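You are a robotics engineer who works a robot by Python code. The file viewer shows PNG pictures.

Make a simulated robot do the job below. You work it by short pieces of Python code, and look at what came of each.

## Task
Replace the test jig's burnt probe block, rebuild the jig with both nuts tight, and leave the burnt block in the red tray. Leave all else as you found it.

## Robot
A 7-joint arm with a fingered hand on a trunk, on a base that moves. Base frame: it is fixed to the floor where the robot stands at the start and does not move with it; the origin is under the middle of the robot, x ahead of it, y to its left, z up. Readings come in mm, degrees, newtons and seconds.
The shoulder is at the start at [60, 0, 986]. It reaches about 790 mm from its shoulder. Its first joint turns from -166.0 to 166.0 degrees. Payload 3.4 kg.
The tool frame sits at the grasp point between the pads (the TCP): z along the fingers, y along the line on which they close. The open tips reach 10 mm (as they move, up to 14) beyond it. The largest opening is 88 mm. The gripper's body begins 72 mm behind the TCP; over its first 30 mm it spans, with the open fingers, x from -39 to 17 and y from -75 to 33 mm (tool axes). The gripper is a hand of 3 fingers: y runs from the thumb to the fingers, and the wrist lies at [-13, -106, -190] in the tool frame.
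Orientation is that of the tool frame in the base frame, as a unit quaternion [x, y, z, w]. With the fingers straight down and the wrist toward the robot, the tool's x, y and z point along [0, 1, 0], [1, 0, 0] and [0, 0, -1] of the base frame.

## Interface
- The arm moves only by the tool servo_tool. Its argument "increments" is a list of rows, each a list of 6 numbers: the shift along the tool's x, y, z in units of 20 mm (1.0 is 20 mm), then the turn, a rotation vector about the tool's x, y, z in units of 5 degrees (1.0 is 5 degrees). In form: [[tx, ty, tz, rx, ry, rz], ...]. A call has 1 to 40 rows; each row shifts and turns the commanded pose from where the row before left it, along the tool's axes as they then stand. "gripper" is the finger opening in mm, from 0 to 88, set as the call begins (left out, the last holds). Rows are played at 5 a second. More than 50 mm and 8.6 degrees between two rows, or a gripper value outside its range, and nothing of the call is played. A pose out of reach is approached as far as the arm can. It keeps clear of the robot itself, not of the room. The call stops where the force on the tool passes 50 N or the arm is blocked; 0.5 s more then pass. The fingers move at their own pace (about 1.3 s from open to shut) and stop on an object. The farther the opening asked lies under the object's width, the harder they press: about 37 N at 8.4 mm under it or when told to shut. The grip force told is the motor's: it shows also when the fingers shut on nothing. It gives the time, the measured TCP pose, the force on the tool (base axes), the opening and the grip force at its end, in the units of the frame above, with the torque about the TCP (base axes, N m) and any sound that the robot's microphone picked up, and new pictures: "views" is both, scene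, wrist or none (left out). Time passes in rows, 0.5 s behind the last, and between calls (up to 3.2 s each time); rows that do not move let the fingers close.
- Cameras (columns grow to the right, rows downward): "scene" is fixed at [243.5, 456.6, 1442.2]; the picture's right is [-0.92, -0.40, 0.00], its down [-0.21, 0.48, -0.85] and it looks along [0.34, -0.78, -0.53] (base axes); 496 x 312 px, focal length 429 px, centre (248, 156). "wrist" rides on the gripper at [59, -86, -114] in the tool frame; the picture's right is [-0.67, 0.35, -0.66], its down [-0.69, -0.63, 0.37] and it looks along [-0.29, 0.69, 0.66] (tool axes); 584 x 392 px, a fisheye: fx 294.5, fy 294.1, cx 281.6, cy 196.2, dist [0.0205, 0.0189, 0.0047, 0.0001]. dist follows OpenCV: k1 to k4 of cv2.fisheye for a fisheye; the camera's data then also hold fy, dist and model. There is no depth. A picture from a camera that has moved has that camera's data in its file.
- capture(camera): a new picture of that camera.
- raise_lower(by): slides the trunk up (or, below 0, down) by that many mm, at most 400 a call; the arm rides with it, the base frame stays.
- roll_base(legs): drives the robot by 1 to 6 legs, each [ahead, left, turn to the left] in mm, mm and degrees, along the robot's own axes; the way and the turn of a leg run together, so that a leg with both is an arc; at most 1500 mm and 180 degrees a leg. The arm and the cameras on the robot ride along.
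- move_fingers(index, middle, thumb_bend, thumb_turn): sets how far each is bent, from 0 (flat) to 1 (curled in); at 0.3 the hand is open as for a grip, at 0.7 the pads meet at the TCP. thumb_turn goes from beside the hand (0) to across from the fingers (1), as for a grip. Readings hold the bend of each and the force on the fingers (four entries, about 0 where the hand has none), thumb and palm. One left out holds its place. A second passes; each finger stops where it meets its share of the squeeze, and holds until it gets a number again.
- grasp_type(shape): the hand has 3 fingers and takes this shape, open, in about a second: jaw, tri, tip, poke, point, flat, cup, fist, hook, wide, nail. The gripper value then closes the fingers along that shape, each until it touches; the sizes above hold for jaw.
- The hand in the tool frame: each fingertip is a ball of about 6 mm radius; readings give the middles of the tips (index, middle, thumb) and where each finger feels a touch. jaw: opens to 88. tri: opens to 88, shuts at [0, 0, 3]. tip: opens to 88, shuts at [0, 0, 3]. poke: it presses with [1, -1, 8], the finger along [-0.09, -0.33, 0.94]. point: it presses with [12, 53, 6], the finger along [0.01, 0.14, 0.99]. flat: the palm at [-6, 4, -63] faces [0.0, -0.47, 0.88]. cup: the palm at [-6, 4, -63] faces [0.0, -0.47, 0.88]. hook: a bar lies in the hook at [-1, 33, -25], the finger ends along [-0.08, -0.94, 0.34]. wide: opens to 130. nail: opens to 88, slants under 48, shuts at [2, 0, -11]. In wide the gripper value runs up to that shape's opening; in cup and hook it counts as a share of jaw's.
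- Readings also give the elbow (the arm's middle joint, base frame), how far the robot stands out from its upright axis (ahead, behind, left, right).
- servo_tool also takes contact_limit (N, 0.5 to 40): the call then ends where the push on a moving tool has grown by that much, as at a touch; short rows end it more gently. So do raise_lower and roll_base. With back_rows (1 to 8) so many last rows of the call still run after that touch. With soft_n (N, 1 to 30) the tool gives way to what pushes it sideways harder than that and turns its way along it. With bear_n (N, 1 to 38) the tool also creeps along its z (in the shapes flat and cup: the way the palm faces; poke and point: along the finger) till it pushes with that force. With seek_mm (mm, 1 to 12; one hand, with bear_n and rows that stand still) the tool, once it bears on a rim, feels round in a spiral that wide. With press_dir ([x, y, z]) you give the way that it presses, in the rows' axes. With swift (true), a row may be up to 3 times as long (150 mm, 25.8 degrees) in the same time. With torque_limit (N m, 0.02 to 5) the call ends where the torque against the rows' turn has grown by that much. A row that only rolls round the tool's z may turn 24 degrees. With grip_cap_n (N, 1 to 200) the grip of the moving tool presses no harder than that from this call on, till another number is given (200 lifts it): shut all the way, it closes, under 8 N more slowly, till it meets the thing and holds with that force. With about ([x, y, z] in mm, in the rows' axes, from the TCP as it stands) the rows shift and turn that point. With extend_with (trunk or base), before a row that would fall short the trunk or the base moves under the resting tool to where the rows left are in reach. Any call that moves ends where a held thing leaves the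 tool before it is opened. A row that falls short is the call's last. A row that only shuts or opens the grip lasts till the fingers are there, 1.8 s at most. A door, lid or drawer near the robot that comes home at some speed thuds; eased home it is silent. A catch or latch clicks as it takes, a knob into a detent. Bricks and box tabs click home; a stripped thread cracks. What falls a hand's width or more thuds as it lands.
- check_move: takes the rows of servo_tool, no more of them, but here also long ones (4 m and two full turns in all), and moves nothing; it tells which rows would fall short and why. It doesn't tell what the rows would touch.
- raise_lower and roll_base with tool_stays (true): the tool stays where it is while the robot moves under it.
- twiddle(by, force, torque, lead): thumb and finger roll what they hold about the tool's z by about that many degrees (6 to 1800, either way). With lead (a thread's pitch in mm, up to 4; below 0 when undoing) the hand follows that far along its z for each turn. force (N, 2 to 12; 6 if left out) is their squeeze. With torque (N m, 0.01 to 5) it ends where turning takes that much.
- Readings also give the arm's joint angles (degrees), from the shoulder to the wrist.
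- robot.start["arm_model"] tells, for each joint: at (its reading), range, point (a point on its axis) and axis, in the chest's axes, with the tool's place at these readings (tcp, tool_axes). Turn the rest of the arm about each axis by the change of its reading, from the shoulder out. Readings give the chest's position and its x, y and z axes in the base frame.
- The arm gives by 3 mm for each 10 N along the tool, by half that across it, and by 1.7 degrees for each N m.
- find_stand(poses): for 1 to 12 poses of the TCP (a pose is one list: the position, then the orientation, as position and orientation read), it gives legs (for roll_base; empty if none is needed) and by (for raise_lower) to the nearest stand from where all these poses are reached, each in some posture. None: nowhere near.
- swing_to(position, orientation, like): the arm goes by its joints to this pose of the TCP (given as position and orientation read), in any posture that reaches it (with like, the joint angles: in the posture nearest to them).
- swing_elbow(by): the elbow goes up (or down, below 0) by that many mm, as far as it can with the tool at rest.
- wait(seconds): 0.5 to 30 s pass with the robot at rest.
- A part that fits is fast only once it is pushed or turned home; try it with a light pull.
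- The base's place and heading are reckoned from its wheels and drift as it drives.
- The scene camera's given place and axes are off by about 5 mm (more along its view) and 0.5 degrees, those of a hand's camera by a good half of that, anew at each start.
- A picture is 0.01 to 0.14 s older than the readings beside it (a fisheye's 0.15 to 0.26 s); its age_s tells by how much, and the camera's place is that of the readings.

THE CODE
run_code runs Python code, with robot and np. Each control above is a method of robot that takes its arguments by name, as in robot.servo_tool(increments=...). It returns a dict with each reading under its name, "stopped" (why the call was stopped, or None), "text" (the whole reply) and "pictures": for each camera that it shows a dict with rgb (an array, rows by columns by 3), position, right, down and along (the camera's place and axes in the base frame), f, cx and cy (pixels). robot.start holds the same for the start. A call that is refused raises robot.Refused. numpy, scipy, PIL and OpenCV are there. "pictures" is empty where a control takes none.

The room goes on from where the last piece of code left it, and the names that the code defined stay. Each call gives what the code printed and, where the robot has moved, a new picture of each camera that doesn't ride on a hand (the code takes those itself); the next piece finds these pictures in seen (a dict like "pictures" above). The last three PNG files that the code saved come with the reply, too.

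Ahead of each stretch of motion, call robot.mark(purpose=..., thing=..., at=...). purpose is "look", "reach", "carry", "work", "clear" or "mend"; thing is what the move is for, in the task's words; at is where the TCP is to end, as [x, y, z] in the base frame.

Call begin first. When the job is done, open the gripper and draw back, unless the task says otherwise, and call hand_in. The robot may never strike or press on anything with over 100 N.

Request:
begin()

```text
The code runs in /workdir/runs/start0.
t: 0.0
position: [243.9, -295.2, 1068.7]
orientation: [0.707, 0.707, 0.0, 0.0]
wrist_force: [0.2, 0.3, 0.3]
wrist_torque: [-0.02, -0.01, -0.01]
grip_width: 87.4
grasp_force: 0.0
shape: jaw
bend: [0.3, 0.3, 0.3, 0.97]
finger forces: [0.0, 0.0, 0.1, 0.1, 0.0, 0.0]
fingertips: [[5.7, 49.3, 2.0], [-9.5, 50.0, 2.6], [-0.4, -50.0, 0.5]]
joint angles: [60.8, -6.3, -13.7, 100.6, 35.0, 76.9, -80.0]
elbow: [55.3, -8.1, 1245.2]
trunk travel left (down, up): [-459.0, 131.0]
robot x, y, heading: [0.6, 2.0, 0.1]
stands out: [308.0, 245.0, 238.0, 349.0]
chest position: [-0.3, -1.0, 986.9]
chest axes: [[1.0, 0.0, 0.0008], [0.0, 1.0, -0.0001], [-0.0008, 0.0001, 1.0]]
at 0 s; pictures: scene
```

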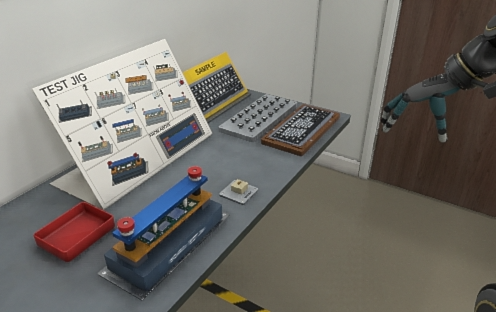

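```python
import numpy as np, cv2
from PIL import Image
print(robot.start.keys())
print({k:v for k,v in robot.start.items() if k not in('pictures','text')})
s=robot.capture(camera='scene'); print(s.keys())
p=s['pictures']['scene']; print({k:v for k,v in p.items() if k!='rgb'})
w=robot.capture(camera='wrist')['pictures']['wrist']; print({k:v for k,v in w.items() if k!='rgb'})
def save(rgb,name,box=None,z=3):
    im=Image.fromarray(rgb)
    if box: im=im.crop(box)
    im=im.resize((im.width*z,im.height*z),Image.BICUBIC); im.save(name)
save(p['rgb'],'a.png',(20,30,230,215),6)
save(p['rgb'],'b.png',(20,150,280,312),5)
save(w['rgb'],'c.png',None,2)
```

```text
dict_keys(['stopped', 'text', 't', 'position', 'orientation', 'wrist_force', 'wrist_torque', 'grip_width', 'grasp_force', 'shape', 'bend', 'finger forces', 'fingertips', 'joint angles', 'elbow', 'trunk travel left (down, up)', 'robot x, y, heading', 'stands out', 'chest position', 'chest axes', 'pictures', 'arm_model'])
{'stopped': None, 't': 0.0, 'position': [243.9, -295.2, 1068.7], 'orientation': [0.707, 0.707, 0.0, 0.0], 'wrist_force': [0.2, 0.3, 0.3], 'wrist_torque': [-0.02, -0.01, -0.01], 'grip_width': 87.4, 'grasp_force': 0.0, 'shape': 'jaw', 'bend': [0.3, 0.3, 0.3, 0.97], 'finger forces': [0.0, 0.0, 0.1, 0.1, 0.0, 0.0], 'fingertips': [[5.7, 49.3, 2.0], [-9.5, 50.0, 2.6], [-0.4, -50.0, 0.5]], 'joint angles': [60.8, -6.3, -13.7, 100.6, 35.0, 76.9, -80.0], 'elbow': [55.3, -8.1, 1245.2], 'trunk travel left (down, up)': [-459.0, 131.0], 'robot x, y, heading': [0.6, 2.0, 0.1], 'stands out': [308.0, 245.0, 238.0, 349.0], 'chest position': [-0.3, -1.0, 986.9], 'chest axes': [[1.0, 0.0, 0.0008], [0.0, 1.0, -0.0001], [-0.0008, 0.0001, 1.0]], 'arm_model': {'at': [60.81, -6.28, -13.65, 100.64, 35.01, 76.94, -80.05], 'range':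 [[-164.0, 164.0], [-84.0, 118.0], [-147.0, 147.0], [2.0, 147.0], [-164.0, 164.0], [-115.0, 115.0], [-172.0, 172.0]], 'point': [[60.7, -0.1, -153.2], [60.8, -0.1, 0.3], [56.7, 7.3, 78.0], [56.2, -8.2, 262.8], [83.0, -106.4, 289.0], [140.1, -309.0, 272.2], [182.2, -309.0, 216.3]], 'axis': [[-0.0008, 0.0001, -1.0], [0.873, 0.4878, -0.0006], [-0.0525, 0.0953, 0.9941], [0.9628, 0.2692, 0.0251], [0.2704, -0.9595, -0.0794], [0.787, 0.1727, 0.5922], [0.6012, 0.0001, -0.7991]], 'slides': [False, False, False, False, False, False, False], 'tcp': [245.8, -296.3, 82.3], 'tool_axes': [[0.0, 1.0, 0.0001], [1.0, 0.0, -0.0007], [-0.0007, 0.0001, -1.0]]}}
dict_keys(['stopped', 'text', 'taken', 'pictures'])
{'position': array([ 243.5,  456.6, 1442.2]), 'right': array([-0.9174, -0.398 ,  0.    ]), 'down': array([-0.2096,  0.4831, -0.8501]), 'along': array([ 0.3383, -0.7799, -0.5266]), 'f': 428.6, 'cx': 248.0, 'cy': 156.0, 'age_s': 0.097}
{'position': array([ 158.6, -239.3, 1182.3]), 'right': array([ 0.3475, -0.6689,  0.6571]), 'down': array([-0.629 , -0.686 , -0.3658]), 'along': array([ 0.6955, -0.2862, -0.6591]), 'f': 294.5, 'cx': 281.6, 'cy': 196.2, 'fy': 294.1, 'dist': array([0.0205, 0.0189, 0.0047, 0.0001]), 'model': 'fisheye', 'age_s': 0.175}
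at 0 s; pictures: a.png, b.png, c.png
```

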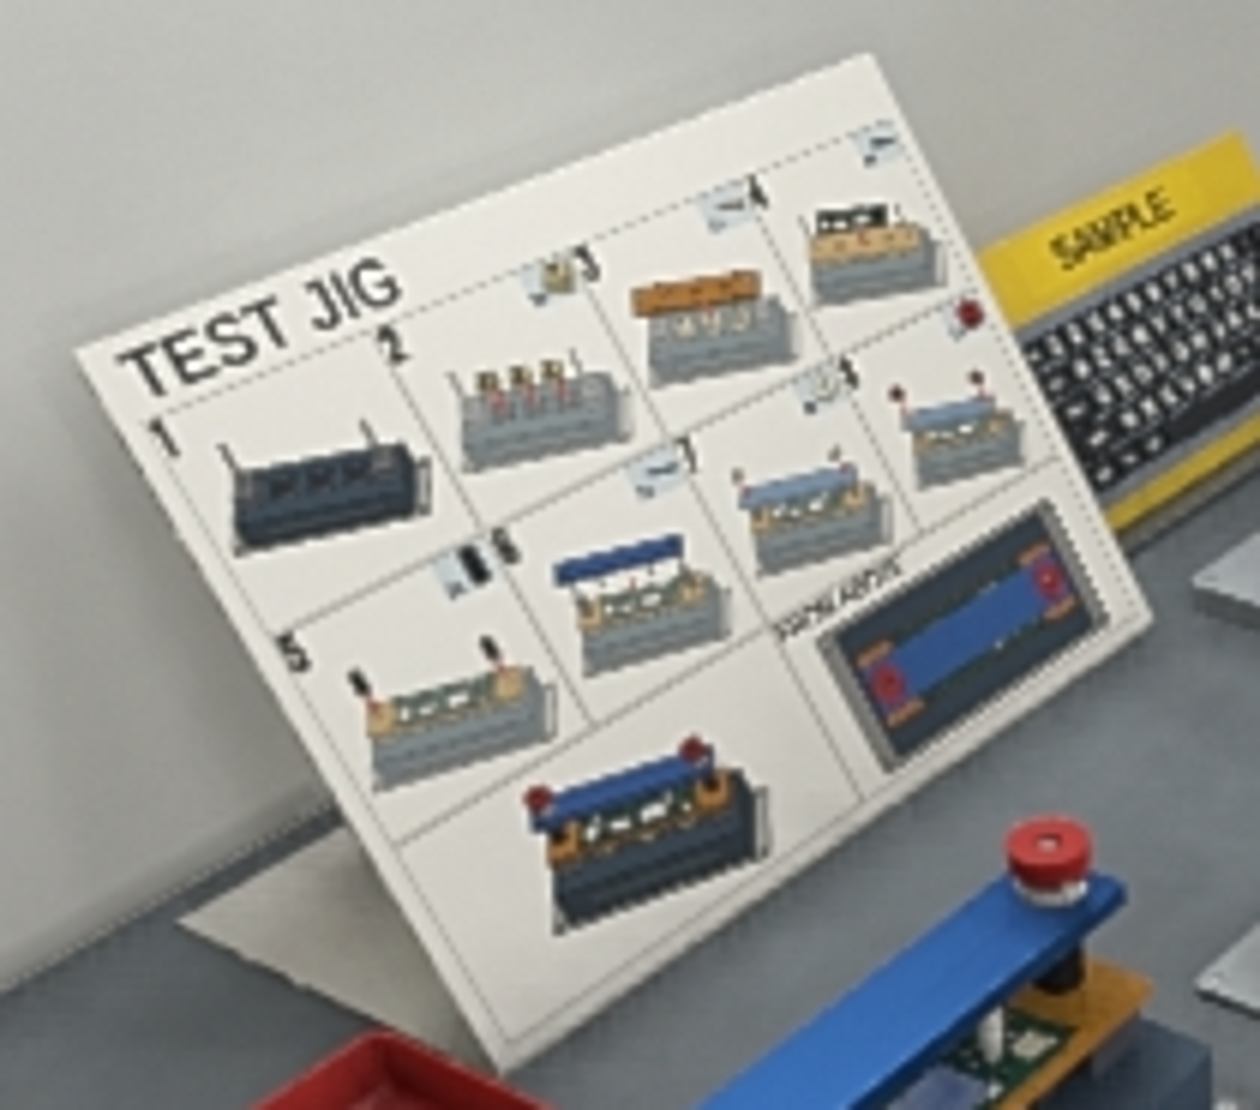

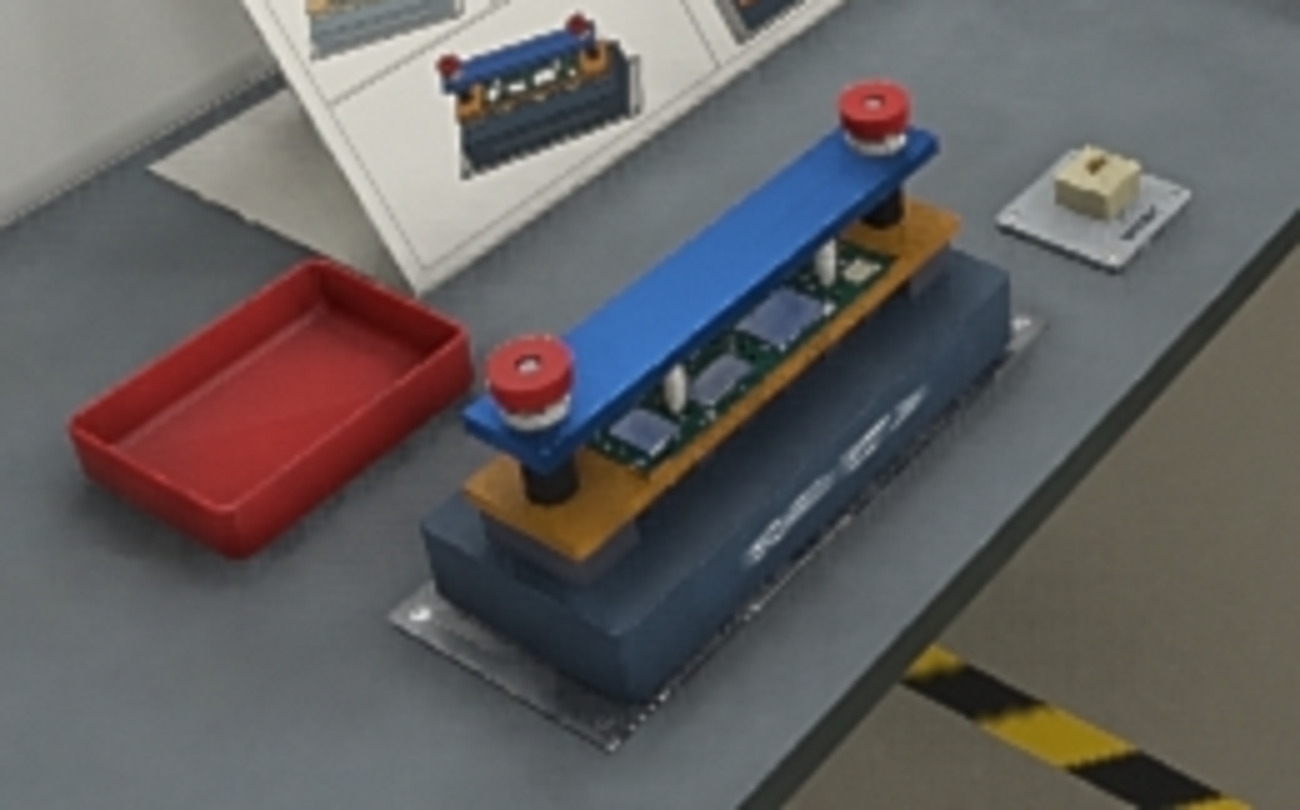

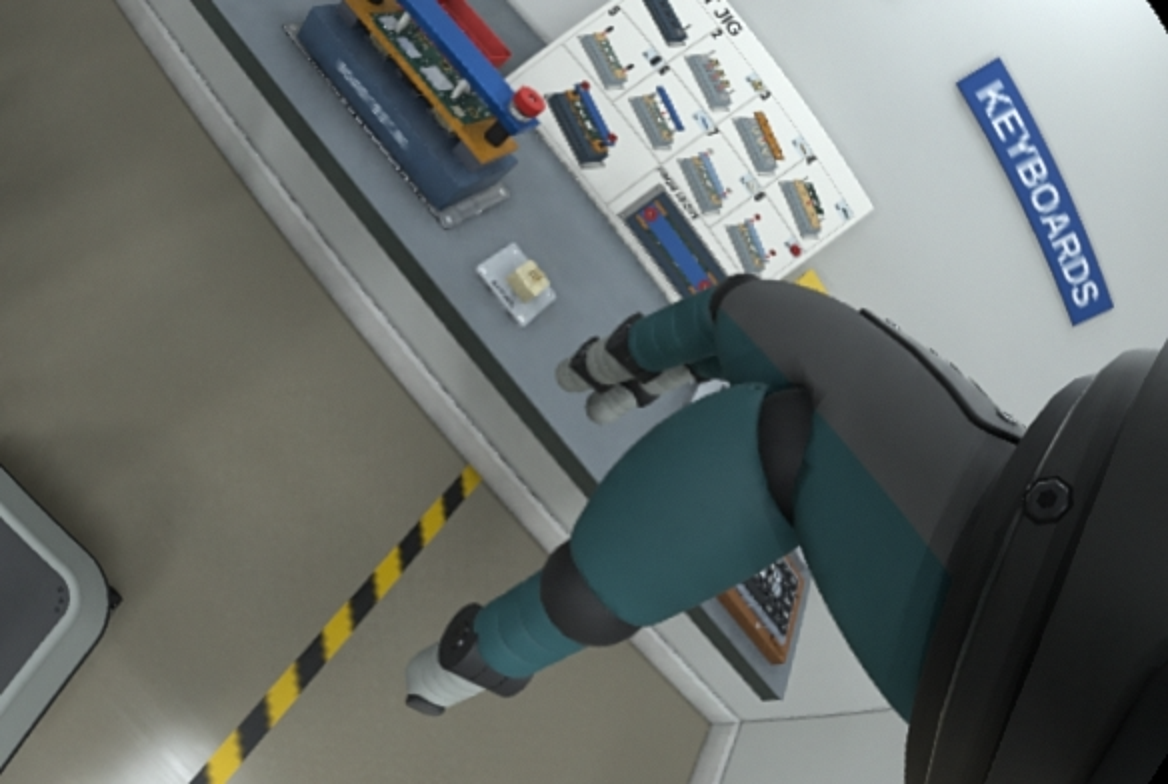

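```python
from scipy.spatial.transform import Rotation as Rot
S0=p; W0=w
def ray(c,u,v):
    if c.get('model')=='fisheye':
        K=np.array([[c['f'],0,c['cx']],[0,c['fy'],c['cy']],[0,0,1.]])
        x=(u-c['cx'])/c['f']; y=(v-c['cy'])/c['fy']; td=np.hypot(x,y); t=td; k=c['dist']
        for _ in range(20):
            f=t*(1+k[0]*t**2+k[1]*t**4+k[2]*t**6+k[3]*t**8)-td
            df=1+3*k[0]*t**2+5*k[1]*t**4+7*k[2]*t**6+9*k[3]*t**8
            t-=f/df
        s=np.sin(t)/max(td,1e-9); d=np.array([x*s,y*s,np.cos(t)])
    else:
        d=np.array([(u-c['cx'])/c['f'],(v-c['cy'])/c['f'],1.])
    D=d[0]*np.array(c['right'])+d[1]*np.array(c['down'])+d[2]*np.array(c['along'])
    return np.array(c['position'],float),D/np.linalg.norm(D)
def proj(c,P):
    P=np.atleast_2d(np.array(P,float))-np.array(c['position'])
    x=P@np.array(c['right']);y=P@np.array(c['down']);z=P@np.array(c['along'])
    if c.get('model')=='fisheye':
        r=np.hypot(x,y); t=np.arctan2(r,z); k=c['dist']
        td=t*(1+k[0]*t**2+k[1]*t**4+k[2]*t**6+k[3]*t**8)
        return np.stack([c['cx']+c['f']*td*x/np.maximum(r,1e-9),c['cy']+c['fy']*td*y/np.maximum(r,1e-9)],1)
    return np.stack([c['cx']+c['f']*x/z,c['cy']+c['f']*y/z],1)
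def tri(*obs):
    A=np.zeros((3,3));b=np.zeros(3);rs=[]
    for c,u,v in obs:
        o,d=ray(c,u,v);M=np.eye(3)-np.outer(d,d);A+=M;b+=M@o;rs.append((o,M))
    P=np.linalg.solve(A,b)
    return P.round(1),[round(float(np.linalg.norm(M@(P-o))),1) for o,M in rs]
def onz(c,u,v,z):
    o,d=ray(c,u,v); return (o+d*(z-o[2])/d[2]).round(1)
from PIL import ImageDraw
def zoom(c,name,box,z=6,step=10,pts=None):
    im=Image.fromarray(c['rgb']).crop(box); im=im.resize((im.width*z,im.height*z),Image.BICUBIC)
    d=ImageDraw.Draw(im)
    for u in range(-(-box[0]//step)*step,box[2],step):
        x=(u-box[0]+.5)*z; d.line([(x,0),(x,8)],fill=(255,255,0)); d.text((x+2,8),str(u),fill=(255,255,0))
    for v in range(-(-box[1]//step)*step,box[3],step):
        y=(v-box[1]+.5)*z; d.line([(0,y),(8,y)],fill=(255,255,0)); d.text((10,y-5),str(v),fill=(255,255,0))
    if pts is not None:
        for u,v in proj(c,pts):
            x=(u-box[0]+.5)*z;y=(v-box[1]+.5)*z; d.ellipse([x-1.5,y-1.5,x+1.5,y+1.5],fill=(0,255,0))
    im.save(name)
zoom(W0,'a.png',(130,0,300,170),7)
zoom(W0,'b.png',(250,0,450,160),7)
zoom(S0,'c.png',(90,155,270,305),7)
```

```text
at 0 s; pictures: a.png, b.png, c.png
```

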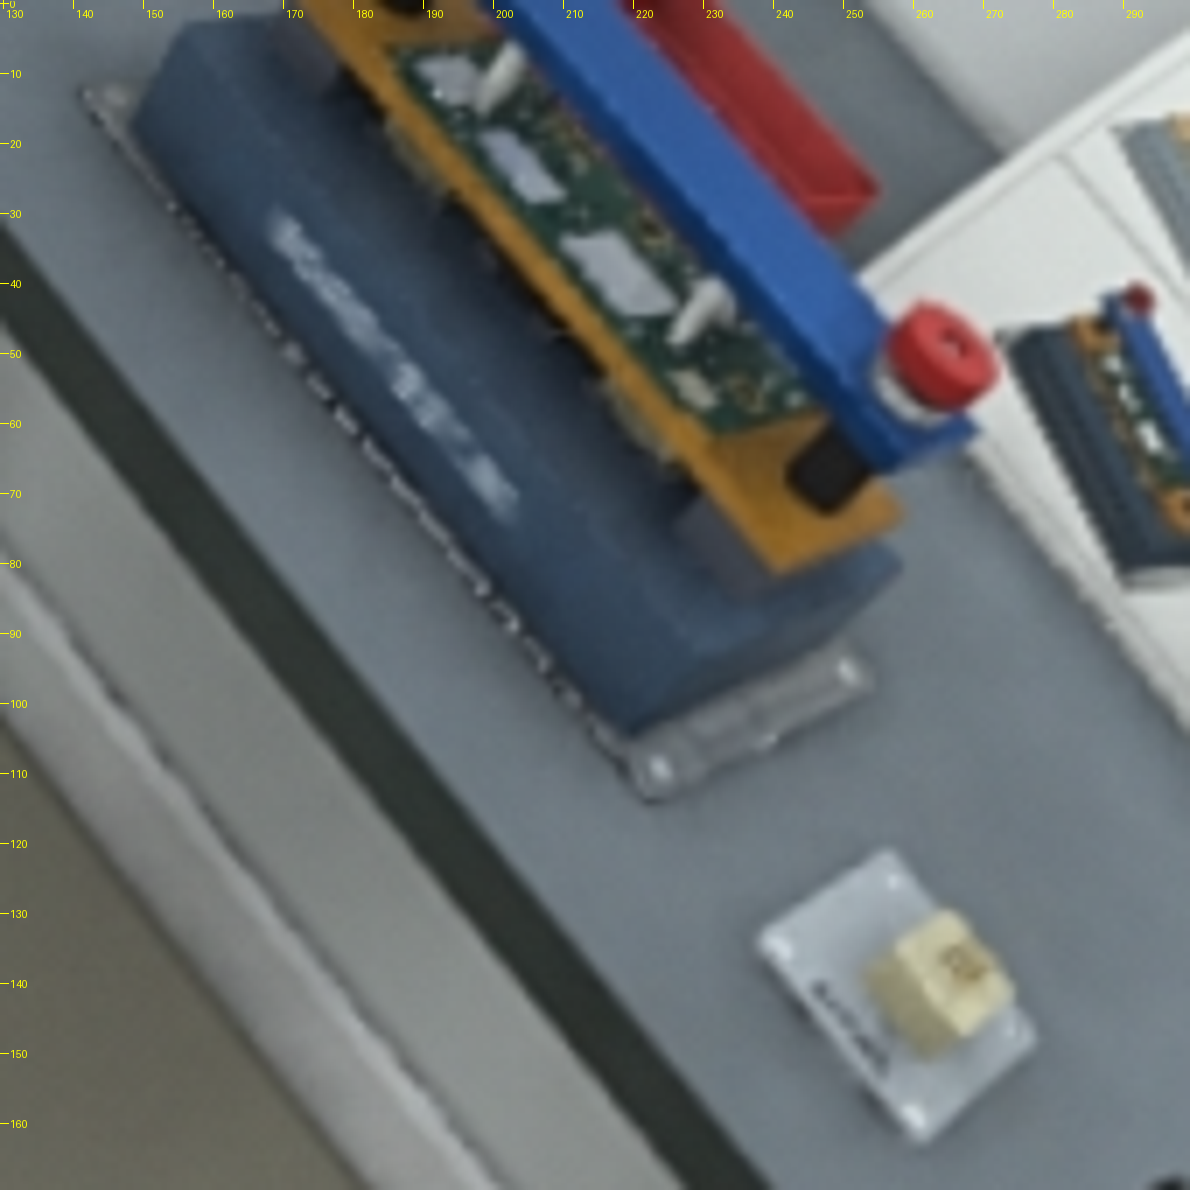

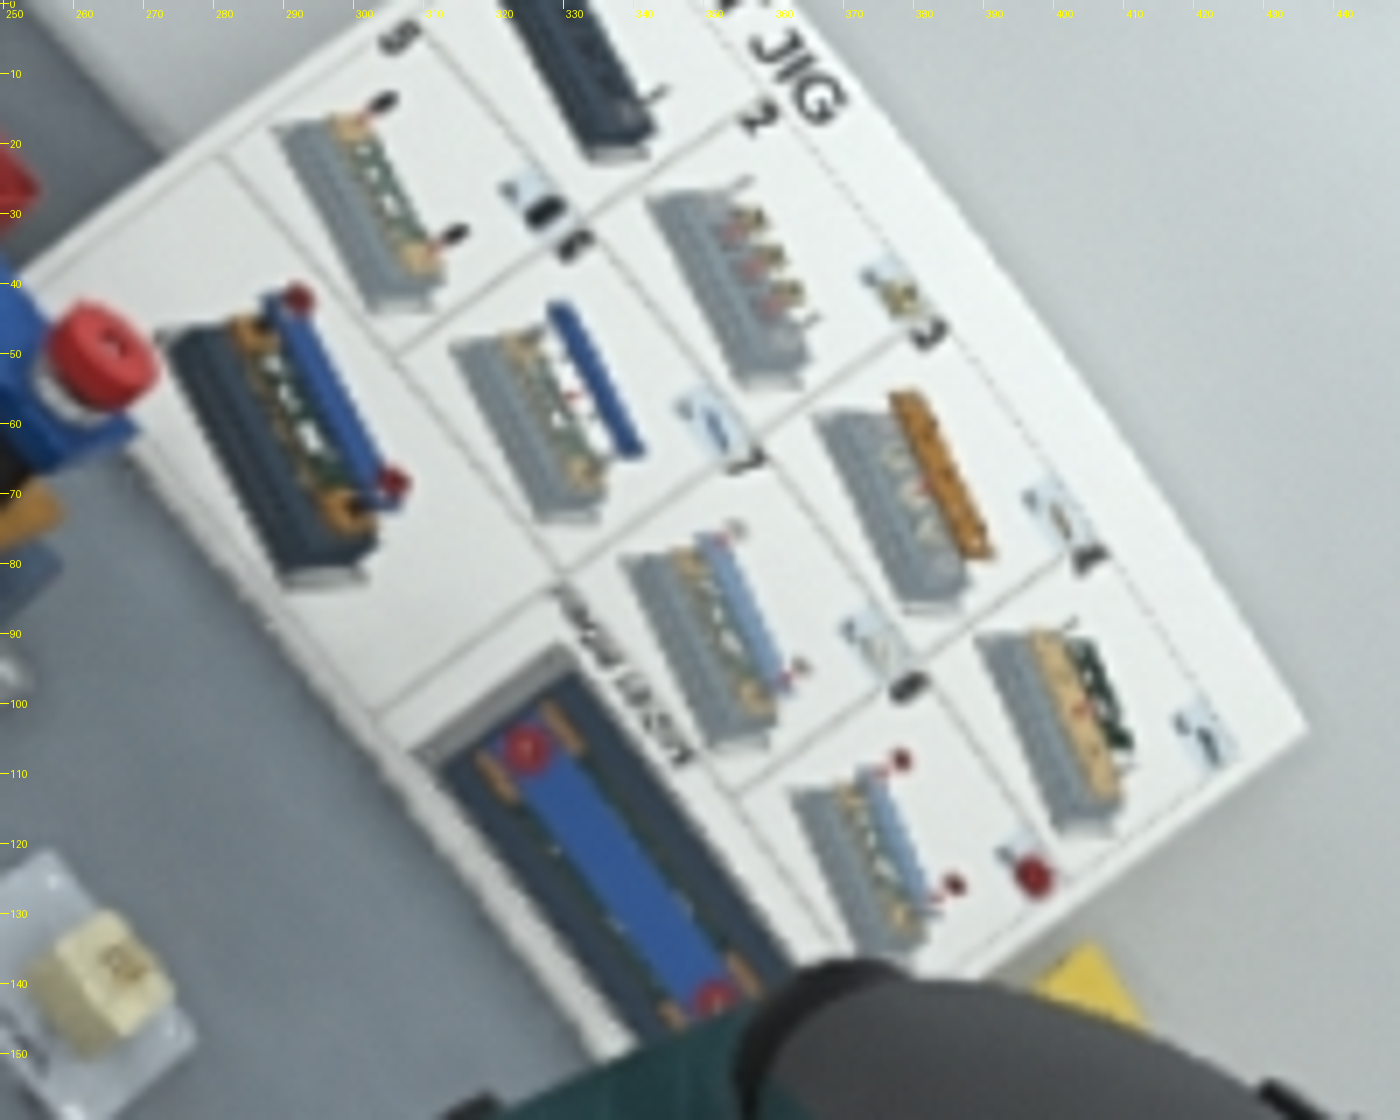

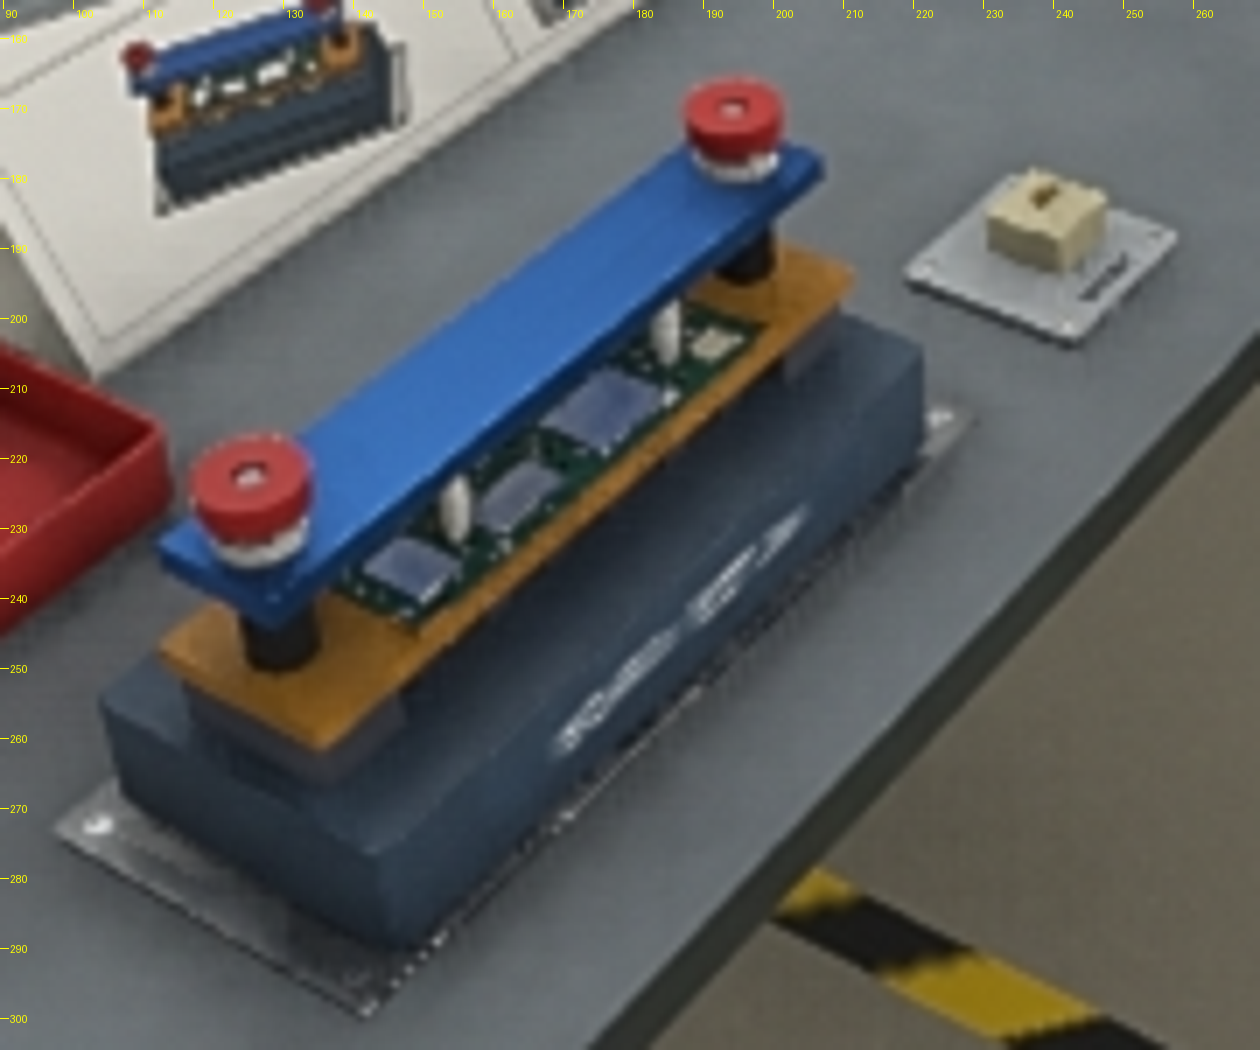

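```python
for n,a,b in [('nutR',(194.2,170),(265.8,48.8)),('orFR',(211.5,193),(241,81)),('blFR',(207,177.5),(257,64.5)),
 ('sp far+y',(218.7,193.5),(256,121)),('sp near+y',(242.5,203.5),(237.5,134)),('sp near-y',(257.5,188.3),(261,162.5)),
 ('bp near+y',(141.5,300),(141,12.5)),('bp near-y',(229,213.5),(222.5,114)),('screw',(223.8,214),(223.8,109.3)),('sparetop',(239,182.5),(267,137.5)),
 ('pin1',(155,232),(198.5,15)),('pin2',(185,206.5),(225.8,48)),('baseTop near-y',(221,204),(229,91))]:
    print(n,tri((S0,*a),(W0,*b)))
zoom(S0,'a.png',(0,150,260,312),5)
zoom(S0,'b.png',(180,40,400,220),5)
```

```text
nutR (array([ 641.3, -179.9,  947. ]), [1.0, 1.0])
orFR (array([ 609.8, -193.1,  885.2]), [3.3, 3.3])
blFR (array([ 618.3, -191.5,  926. ]), [1.9, 1.9])
sp far+y (array([ 632.6, -266.8,  828.6]), [1.5, 1.5])
sp near+y (array([ 567.1, -258.3,  826.1]), [0.8, 0.8])
sp near-y (array([ 557.2, -325.3,  827.6]), [0.7, 0.7])
bp near+y (array([620.6,  61.6, 822.1]), [1.4, 1.4])
bp near-y (array([ 579.2, -212.9,  825. ]), [2.3, 2.3])
screw (array([ 590. , -207.5,  825. ]), [1.5, 1.5])
sparetop (array([ 595.2, -301.4,  848.8]), [1.4, 1.4])
pin1 (array([649.4, -36.9, 891.8]), [0.5, 0.5])
pin2 (array([ 635.9, -125.3,  892.1]), [1.1, 1.1])
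baseTop near-y (array([ 587.5, -191.6,  865.2]), [1.7, 1.7])
at 0 s; pictures: a.png, b.png
```

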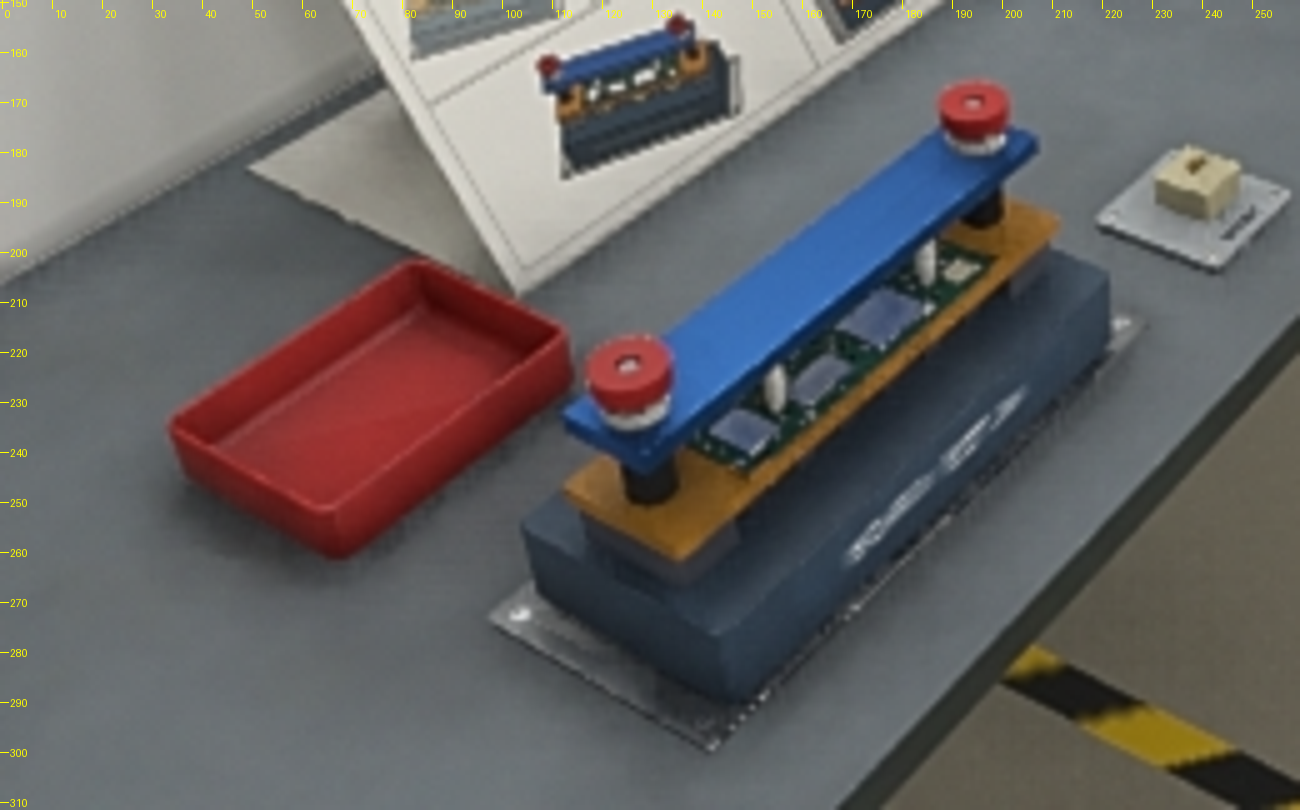

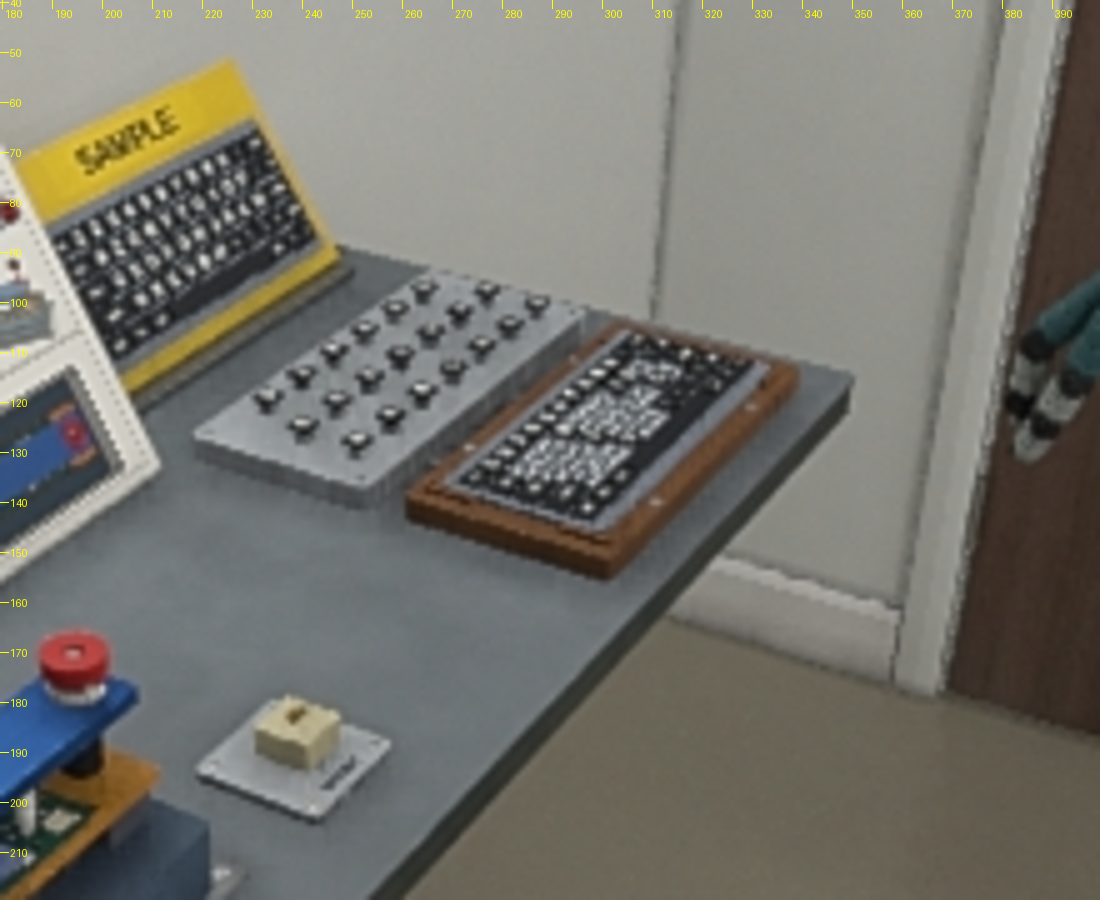

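```python
def ortho(c,z,xr,yr,res,name,grid=50,pts=None):
    # image: up = +x, left = +y
    xs=np.arange(xr[1],xr[0],-res); ys=np.arange(yr[1],yr[0],-res)
    X,Y=np.meshgrid(xs,ys,indexing='ij')
    uv=proj(c,np.stack([X.ravel(),Y.ravel(),np.full(X.size,z)],1)).astype(np.float32)
    im=cv2.remap(c['rgb'],uv[:,0].reshape(X.shape),uv[:,1].reshape(X.shape),cv2.INTER_CUBIC)
    im=Image.fromarray(im); d=ImageDraw.Draw(im)
    for x in range(int(np.ceil(xr[0]/grid)*grid),int(xr[1]),grid):
        r=(xr[1]-x)/res; d.text((2,r-5),str(x),fill=(255,255,0))
        for y in range(int(np.ceil(yr[0]/grid)*grid),int(yr[1]),grid):
            cc=(yr[1]-y)/res; d.line([(cc-2,r),(cc+2,r)],fill=(255,255,0)); d.line([(cc,r-2),(cc,r+2)],fill=(255,255,0))
    for y in range(int(np.ceil(yr[0]/grid)*grid),int(yr[1]),grid):
        d.text(((yr[1]-y)/res-8,2),str(y),fill=(255,255,0))
    if pts is not None:
        for q in pts:
            cc=(yr[1]-q[1])/res; r=(xr[1]-q[0])/res; d.ellipse([cc-2,r-2,cc+2,r+2],fill=(0,255,0))
    if name: im.save(name)
    return im
ortho(S0,823,(420,1100),(-800,400),0.9,'a.png')
for n,a,z in [('nutL',(125.3,222.6),947),('nutR',(194.2,170),947),('blue L far',(112.5,232),926),('blue L near',(129,240.5),926),('or L far',(112.3,247),887),('or L near',(135.5,259.5),887),
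  ('tray',(33.5,235),850),('tray',(66,252.5),850),('tray',(113,216),850),('tray',(83,201.5),850),('boardBL',(103,208),823),('boardBR',(211.5,133),823),('edge',(169,311),823),('edge',(350,114.5),823)]:
    print(n,onz(S0,*a,z))
print(tri((S0,211.5,133),(W0,390,139))) 
print('board top right',tri((S0,164.5,38.5),(W0,436.5,104)))
print('board BL',tri((S0,103,208),(W0,252.5,39)))
print('tray',tri((S0,113,216),(W0,247,28.5)))
```

```text
nutL [670.8  12.4 947. ]
nutR [ 642.4 -181.3  947. ]
blue L far [694.   23.4 926. ]
blue L near [653.7  29.7 926. ]
or L far [702.3  23.7 887. ]
or L near [644.4  32.7 887. ]
tray [901.1  30.5 850. ]
tray [804.9  42.5 850. ]
tray [792.  -81.8 850. ]
tray [886.  -95.8 850. ]
boardBL [ 856.3 -120.2  823. ]
boardBR [ 794.1 -537.2  823. ]
edge [563.9  61.8 823. ]
edge [ 439.  -827.5  823. ]
(array([ 742. , -461. ,  934.1]), [54.3, 54.3])
board top right (array([ 931.7, -542.8, 1089. ]), [1.7, 1.7])
board BL (array([ 846.6, -110.9,  835.3]), [2.0, 2.0])
tray (array([799. , -87.8, 857.9]), [11.9, 11.9])
at 0 s; pictures: a.png
```

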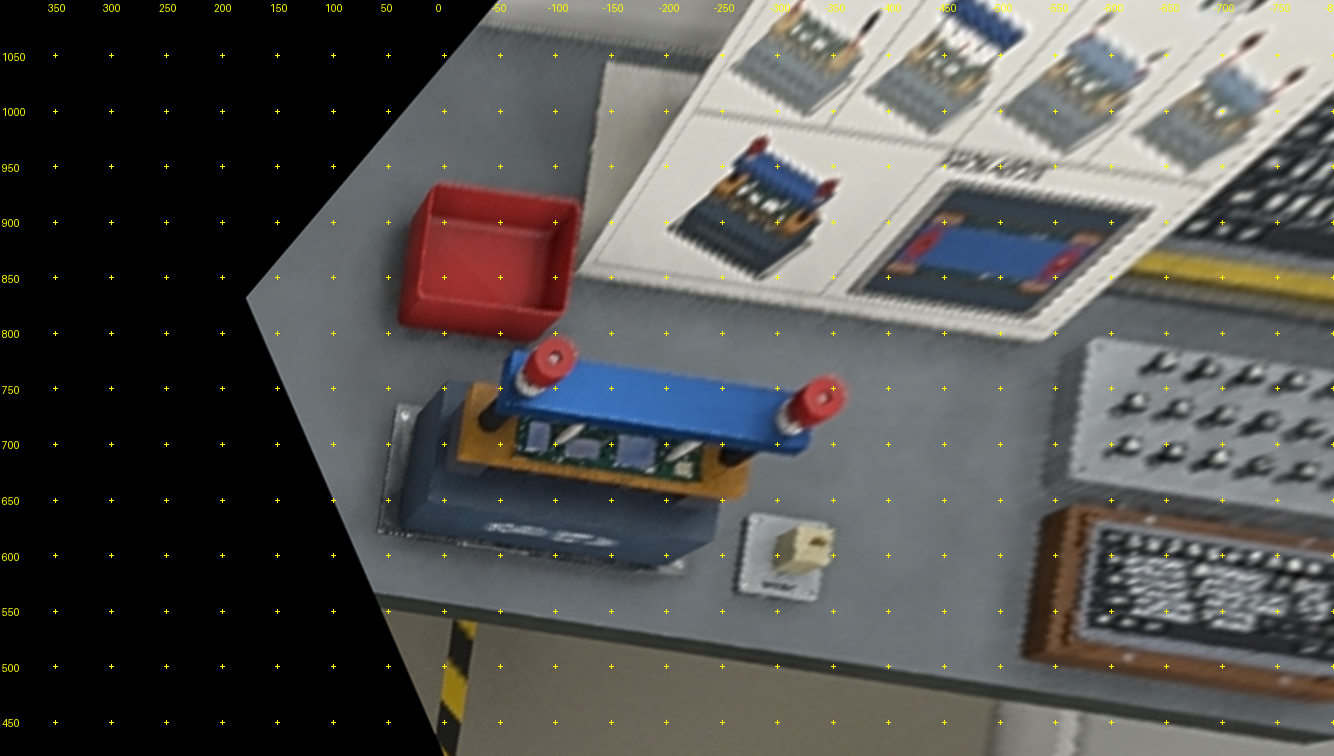

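```python
from scipy.optimize import least_squares
AM=robot.start['arm_model']
def fk(q):
    P=np.array(AM['tcp'],float); R=np.array(AM['tool_axes'],float).T; el=np.array(AM['point'][3],float)
    for i in range(6,-1,-1):
        r=Rot.from_rotvec(np.array(AM['axis'][i])/np.linalg.norm(AM['axis'][i])*np.radians(q[i]-AM['at'][i])).as_matrix(); o=np.array(AM['point'][i])
        P=o+r@(P-o); R=r@R
        if i<3: el=o+r@(el-o)
    return P,R,el
RD=np.array([[0,1,0],[1,0,0],[0,0,-1.]]).T
def Rz(a): return Rot.from_euler('z',a,degrees=True).as_matrix()
lo=np.array([r[0] for r in AM['range']]);hi=np.array([r[1] for r in AM['range']])
def ik(P,R,q0):
    def f(q):
        p_,R_,e=fk(q); return np.r_[p_-P,200*Rot.from_matrix(R_@R.T).as_rotvec(),0.01*(q-q0)]
    s=least_squares(f,np.clip(q0,lo+1,hi-1),bounds=(lo,hi)); return s.x,np.linalg.norm(s.fun[:6])
q0=np.array(AM['at'])
for bu,bv in [(-480,-110),(-500,-60),(-470,-40)]:
  print(bu,bv)
  for n,(u,v,z) in dict(nutL=(0,98,940),nutLup=(0,98,1020),nutR=(0,-98,940),blk=(0,0,870),tray=(170,80,850),spare=(-28,-220,840),p1=(130,-300,850),p2=(-60,-400,828),p3=(-40,200,828)).items():
    q,e=ik(np.array([u-bu,v-bv,z-987.]),RD,q0); print('  ',n,q.round(0),round(e,1),fk(q)[2].round(0))
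```

```text
-480 -110
   nutL [-17.  10.  16. 107. -38.  37.  58.] 0.0 [131.  32. 251.]
   nutLup [ -7.   6.  26.  97. -29.  49.  47.] 0.0 [116.  22. 256.]
   nutR [ 31.  -3.  30. 121.   3.  24.  -3.] 0.0 [ 85.   5. 262.]
   blk [-24.   9.  -7. 123. -36.  16.  50.] 0.0 [129.  25. 253.]
   tray [-40.  53. -35.  66.  22.  33.  11.] 0.0 [246. 129. 134.]
   spare [ 35.  10.  12. 128.  59.  14. -78.] 0.0 [129. -39. 251.]
   p1 [ 20.  42.  -7.  77.  38.  32. -51.] 0.0 [247. -71. 172.]
   p2 [ 50.  26.   0. 107.  56.  34. -94.] 0.0 [ 154. -112.  219.]
   p3 [-98.  50. -66. 105.  35.  27.  25.] 0.0 [ 62. 210. 158.]
-500 -60
   nutL [-11.   8.  13. 109. -31.  32.  46.] 0.0 [129.  21. 253.]
   nutLup [  0.   5.  25.  98. -23.  45.  36.] 0.0 [113.  14. 257.]
   nutR [ 22.   3.  14. 115.  10.  26. -16.] 0.0 [107. -10. 259.]
   blk [-36.  12. -29. 121.   2.  12.   7.] 0.0 [137.  34. 249.]
   tray [-31.  53. -31.  64.  24.  33.   3.] 0.0 [263. 102. 133.]
   spare [ 36.  17.   7. 119.  54.  19. -77.] 0.0 [151. -60. 240.]
   p1 [ 24.  52.  -9.  59.  37.  40. -50.] 0.0 [266. -96. 133.]
   p2 [ 51.  35.  -2.  92.  51.  39. -89.] 0.0 [ 173. -139.  193.]
   p3 [-12.  28.  32. 110. 106. -37. -84.] 0.0 [200.  49. 217.]
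-470 -40
   nutL [  9.   1.  31. 117. -29.  30.  44.] 0.0 [ 98.  12. 260.]
   nutLup [ 80. -48.  70. 107.  56.  58. -20.] 0.0 [ 61. 190. 182.]
   nutR [ 34.  -3.  21. 121.  20.  26. -29.] 0.0 [ 84.  -1. 262.]
   blk [ -3.   4.   2. 128. -17.  11.  21.] 0.0 [113.   4. 258.]
   tray [-34.  45. -32.  78.  26.  27.  -2.] 0.0 [242.  99. 163.]
   spare [ 41.  14.   6. 122.  58.  22. -86.] 0.0 [137. -61. 244.]
   p1 [ 28.  48.  -7.  67.  39.  39. -57.] 0.0 [ 249. -105.  150.]
   p2 [ 55.  35.  -3.  92.  51.  42. -93.] 0.0 [ 162. -147.  193.]
   p3 [-102.   43.  -71.  120.   45.   20.    7.] 0.0 [ 55. 188. 184.]
at 0 s; pictures: none, as the robot has not moved
```

```python
robot.mark(purpose='reach',thing="test jig's right nut",at=[641,-180,941])
r=robot.roll_base(legs=[[156,-69,-8.6]])
print(r['text'])
W1=robot.capture(camera='wrist')['pictures']['wrist']
save(W1['rgb'],'a.png',None,2)
```

```text
t: 1.6
position: [347.4, -409.0, 1068.2]
orientation: [0.758, 0.652, 0.001, 0.001]
wrist_force: [-0.2, 0.0, 0.3]
wrist_torque: [-0.01, 0.03, -0.02]
grip_width: 87.5
grasp_force: 0.0
shape: jaw
bend: [0.3, 0.3, 0.3, 0.97]
finger forces: [0.1, 0.0, 0.1, 0.1, 0.0, 0.0]
fingertips: [[5.7, 49.3, 2.0], [-9.5, 50.0, 2.6], [-0.4, -50.0, 0.5]]
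joint angles: [60.8, -6.3, -13.7, 100.7, 35.0, 76.9, -80.1]
elbow: [206.2, -97.1, 1248.8]
trunk travel left (down, up): [-459.0, 131.0]
robot x, y, heading: [151.7, -80.8, -8.7]
stands out: [307.0, 277.0, 273.0, 349.0]
chest position: [151.0, -80.3, 986.5]
chest axes: [[0.9886, -0.1506, 0.0014], [0.1506, 0.9886, -0.0004], [-0.0013, 0.0006, 1.0]]
at 2 s; pictures: scene, a.png
```

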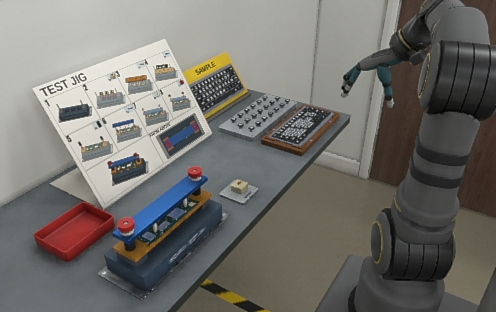

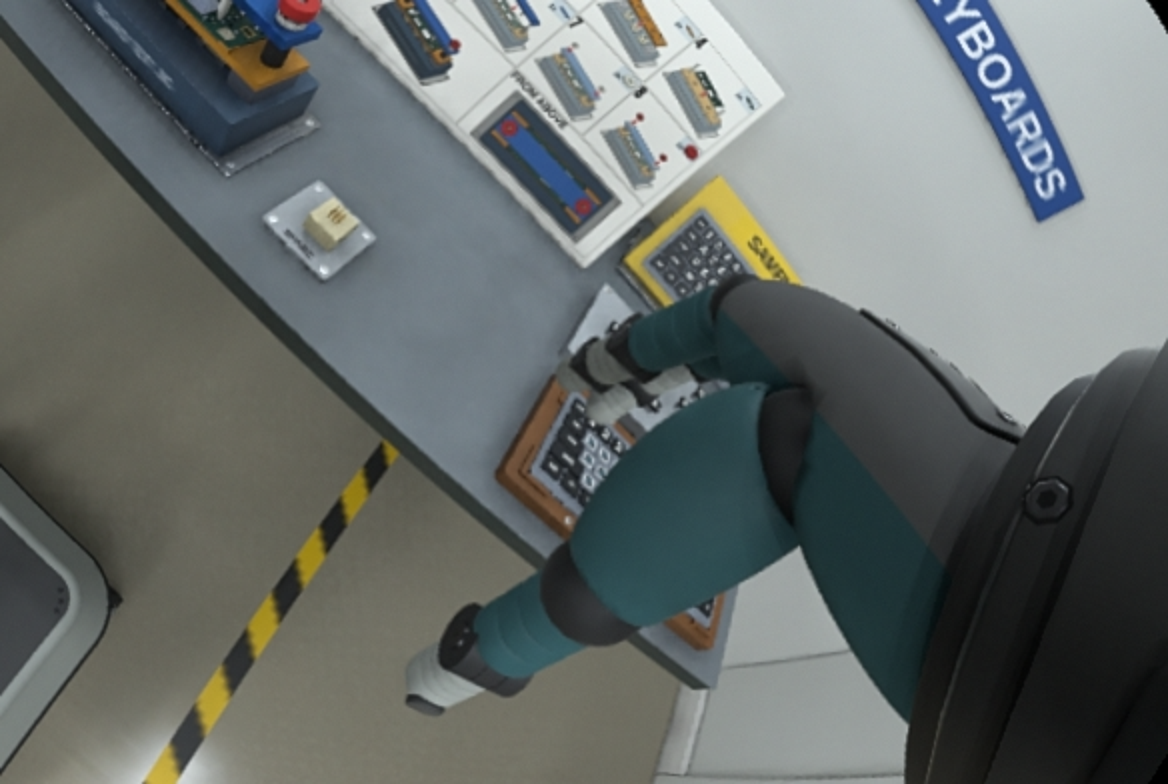

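```python
ST={'r':r}
LOG=[]
def pose(r=None):
    r=r or ST['r']; return np.array(r['position'],float),Rot.from_quat(r['orientation']).as_matrix()
YAW=-8.5
O=np.array([656,-83.5,0.])
def J(u,v,z): return O+Rz(YAW)@np.array([u,v,z],float)
def toJ(P): return (Rz(-YAW)@(np.array(P,float)-O).T).T.round(1)
def RT(yaw=0): return Rz(YAW+yaw)@RD
def rows_from(P0,R0,poses):
    rows=[]
    for P,R in poses:
        t=R0.T@(P-P0)/20; w=np.degrees(Rot.from_matrix(R0.T@R).as_rotvec())/5
        rows.append([float(x) for x in np.r_[t,w]]); P0,R0=P,R
    return rows
def path(P0,R0,wps,R1,step=35,blend=25,ease=True):
    pts=[P0]+[np.array(x,float) for x in wps]
    dense=[pts[0]]
    for i in range(1,len(pts)-1):
        a,b,c=pts[i-1],pts[i],pts[i+1]
        la,lc=np.linalg.norm(a-b),np.linalg.norm(c-b)
        da=min(blend,la/2);dc=min(blend,lc/2)
        s,e=b+(a-b)/max(la,1e-6)*da,b+(c-b)/max(lc,1e-6)*dc
        for t in np.linspace(0,1,12): dense.append((1-t)**2*s+2*t*(1-t)*b+t*t*e)
    dense.append(pts[-1]); dense=np.array(dense)
    L=np.r_[0,np.cumsum(np.linalg.norm(np.diff(dense,axis=0),axis=1)+1e-9)]
    rv=Rot.from_matrix(R0.T@R1).as_rotvec(); ang=np.degrees(np.linalg.norm(rv))
    n=max(1,int(np.ceil(max(L[-1]/step,ang/6.5))))
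    if ease and n>=2:
        wts=np.array([0.5]+[1]*(n-1)+[0.5]) if n<4 else np.array([0.35,0.7]+[1]*(n-2)+[0.7,0.35])
    else: wts=np.ones(n)
    fr=np.cumsum(wts)/wts.sum()
    return [(np.array([np.interp(f*L[-1],L,dense[:,k]) for k in range(3)]),R0@Rot.from_rotvec(rv*f).as_matrix()) for f in fr]
def brief(r):
    P,R=pose(r)
    e=np.degrees(Rot.from_matrix(R@RT().T).as_rotvec()).round(2)
    print('t',r['t'],'stop',r['stopped'],'| J',toJ(P),'rot',e,'F',r['wrist_force'],'T',r['wrist_torque'],'w',r['grip_width'],'gf',r['grasp_force'],'ff',r['finger forces'])
    extra=[l for l in r['text'].split('\n') if l.split(':')[0] not in ('t','position','orientation','wrist_force','wrist_torque','grip_width','grasp_force','shape','bend','finger forces','fingertips','joint angles','elbow','trunk travel left (down, up)','robot x, y, heading','stands out','chest position','chest axes')]
    if extra: print('   ',extra)
def do(fn,**k):
    r=getattr(robot,fn)(**k); ST['r']=r; LOG.append((fn,k,{a:b for a,b in r.items() if a!='pictures'})); brief(r); return r
def go(wps,R1=None,step=35,blend=25,ease=True,pre=0,post=0,**k):
    P0,R0=pose(); R1=RT() if R1 is None else R1
    rows=[[0.]*6]*pre+rows_from(P0,R0,path(P0,R0,wps,R1,step,blend,ease))+[[0.]*6]*post
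    return do('servo_tool',increments=rows,**k)
PICS={}
def cap(name,z=2,f='a.png'):
    c=robot.capture(camera='wrist')['pictures']['wrist']; c['pose']=pose(); c['tips']=ST['r']['fingertips']; PICS[name]=c
    if f: save(c['rgb'],f,None,z)
    return c
W0['pose']=pose(robot.start); W1['pose']=pose(r); PICS['W0']=W0; PICS['W1']=W1
do('grasp_type',shape='tip')
print(ST['r']['fingertips'])
r=go([J(-70,-140,1020)],gripper=55)
print(r['fingertips'],r['joint angles'])
W2=cap('W2')
```

```text
t 2.5 stop None | J [-255.5 -366.9 1069.2] rot [-0.01 -0.16 -0.1 ] F [0.4, -0.6, 0.8] T [-0.02, 0.0, 0.03] w 85.9 gf 0.1 ff [0.1, 0.0, 0.1, 0.0, 0.0, 0.1]
[[-0.3, 47.3, 3.1], [-7.9, -2.3, -37.7], [-0.4, -50.0, 0.5]]
t 5.9 stop None | J [ -69.7 -141.1 1018.3] rot [-0.01 -0.16 -0.1 ] F [0.1, 0.6, 0.0] T [0.04, 0.02, -0.01] w 58.2 gf 0.0 ff [0.1, 0.0, 0.0, 0.1, 0.0, 0.0]
    ["joints allow a turn about the tool's z of: [150.0, -130.0]"]
[[0.4, 34.0, 4.3], [-7.2, -2.6, -39.6], [-0.4, -34.0, 3.4]] [47.4, -16.8, 25.3, 118.3, 28.3, 44.6, -35.4]
at 6 s; pictures: scene, a.png
```

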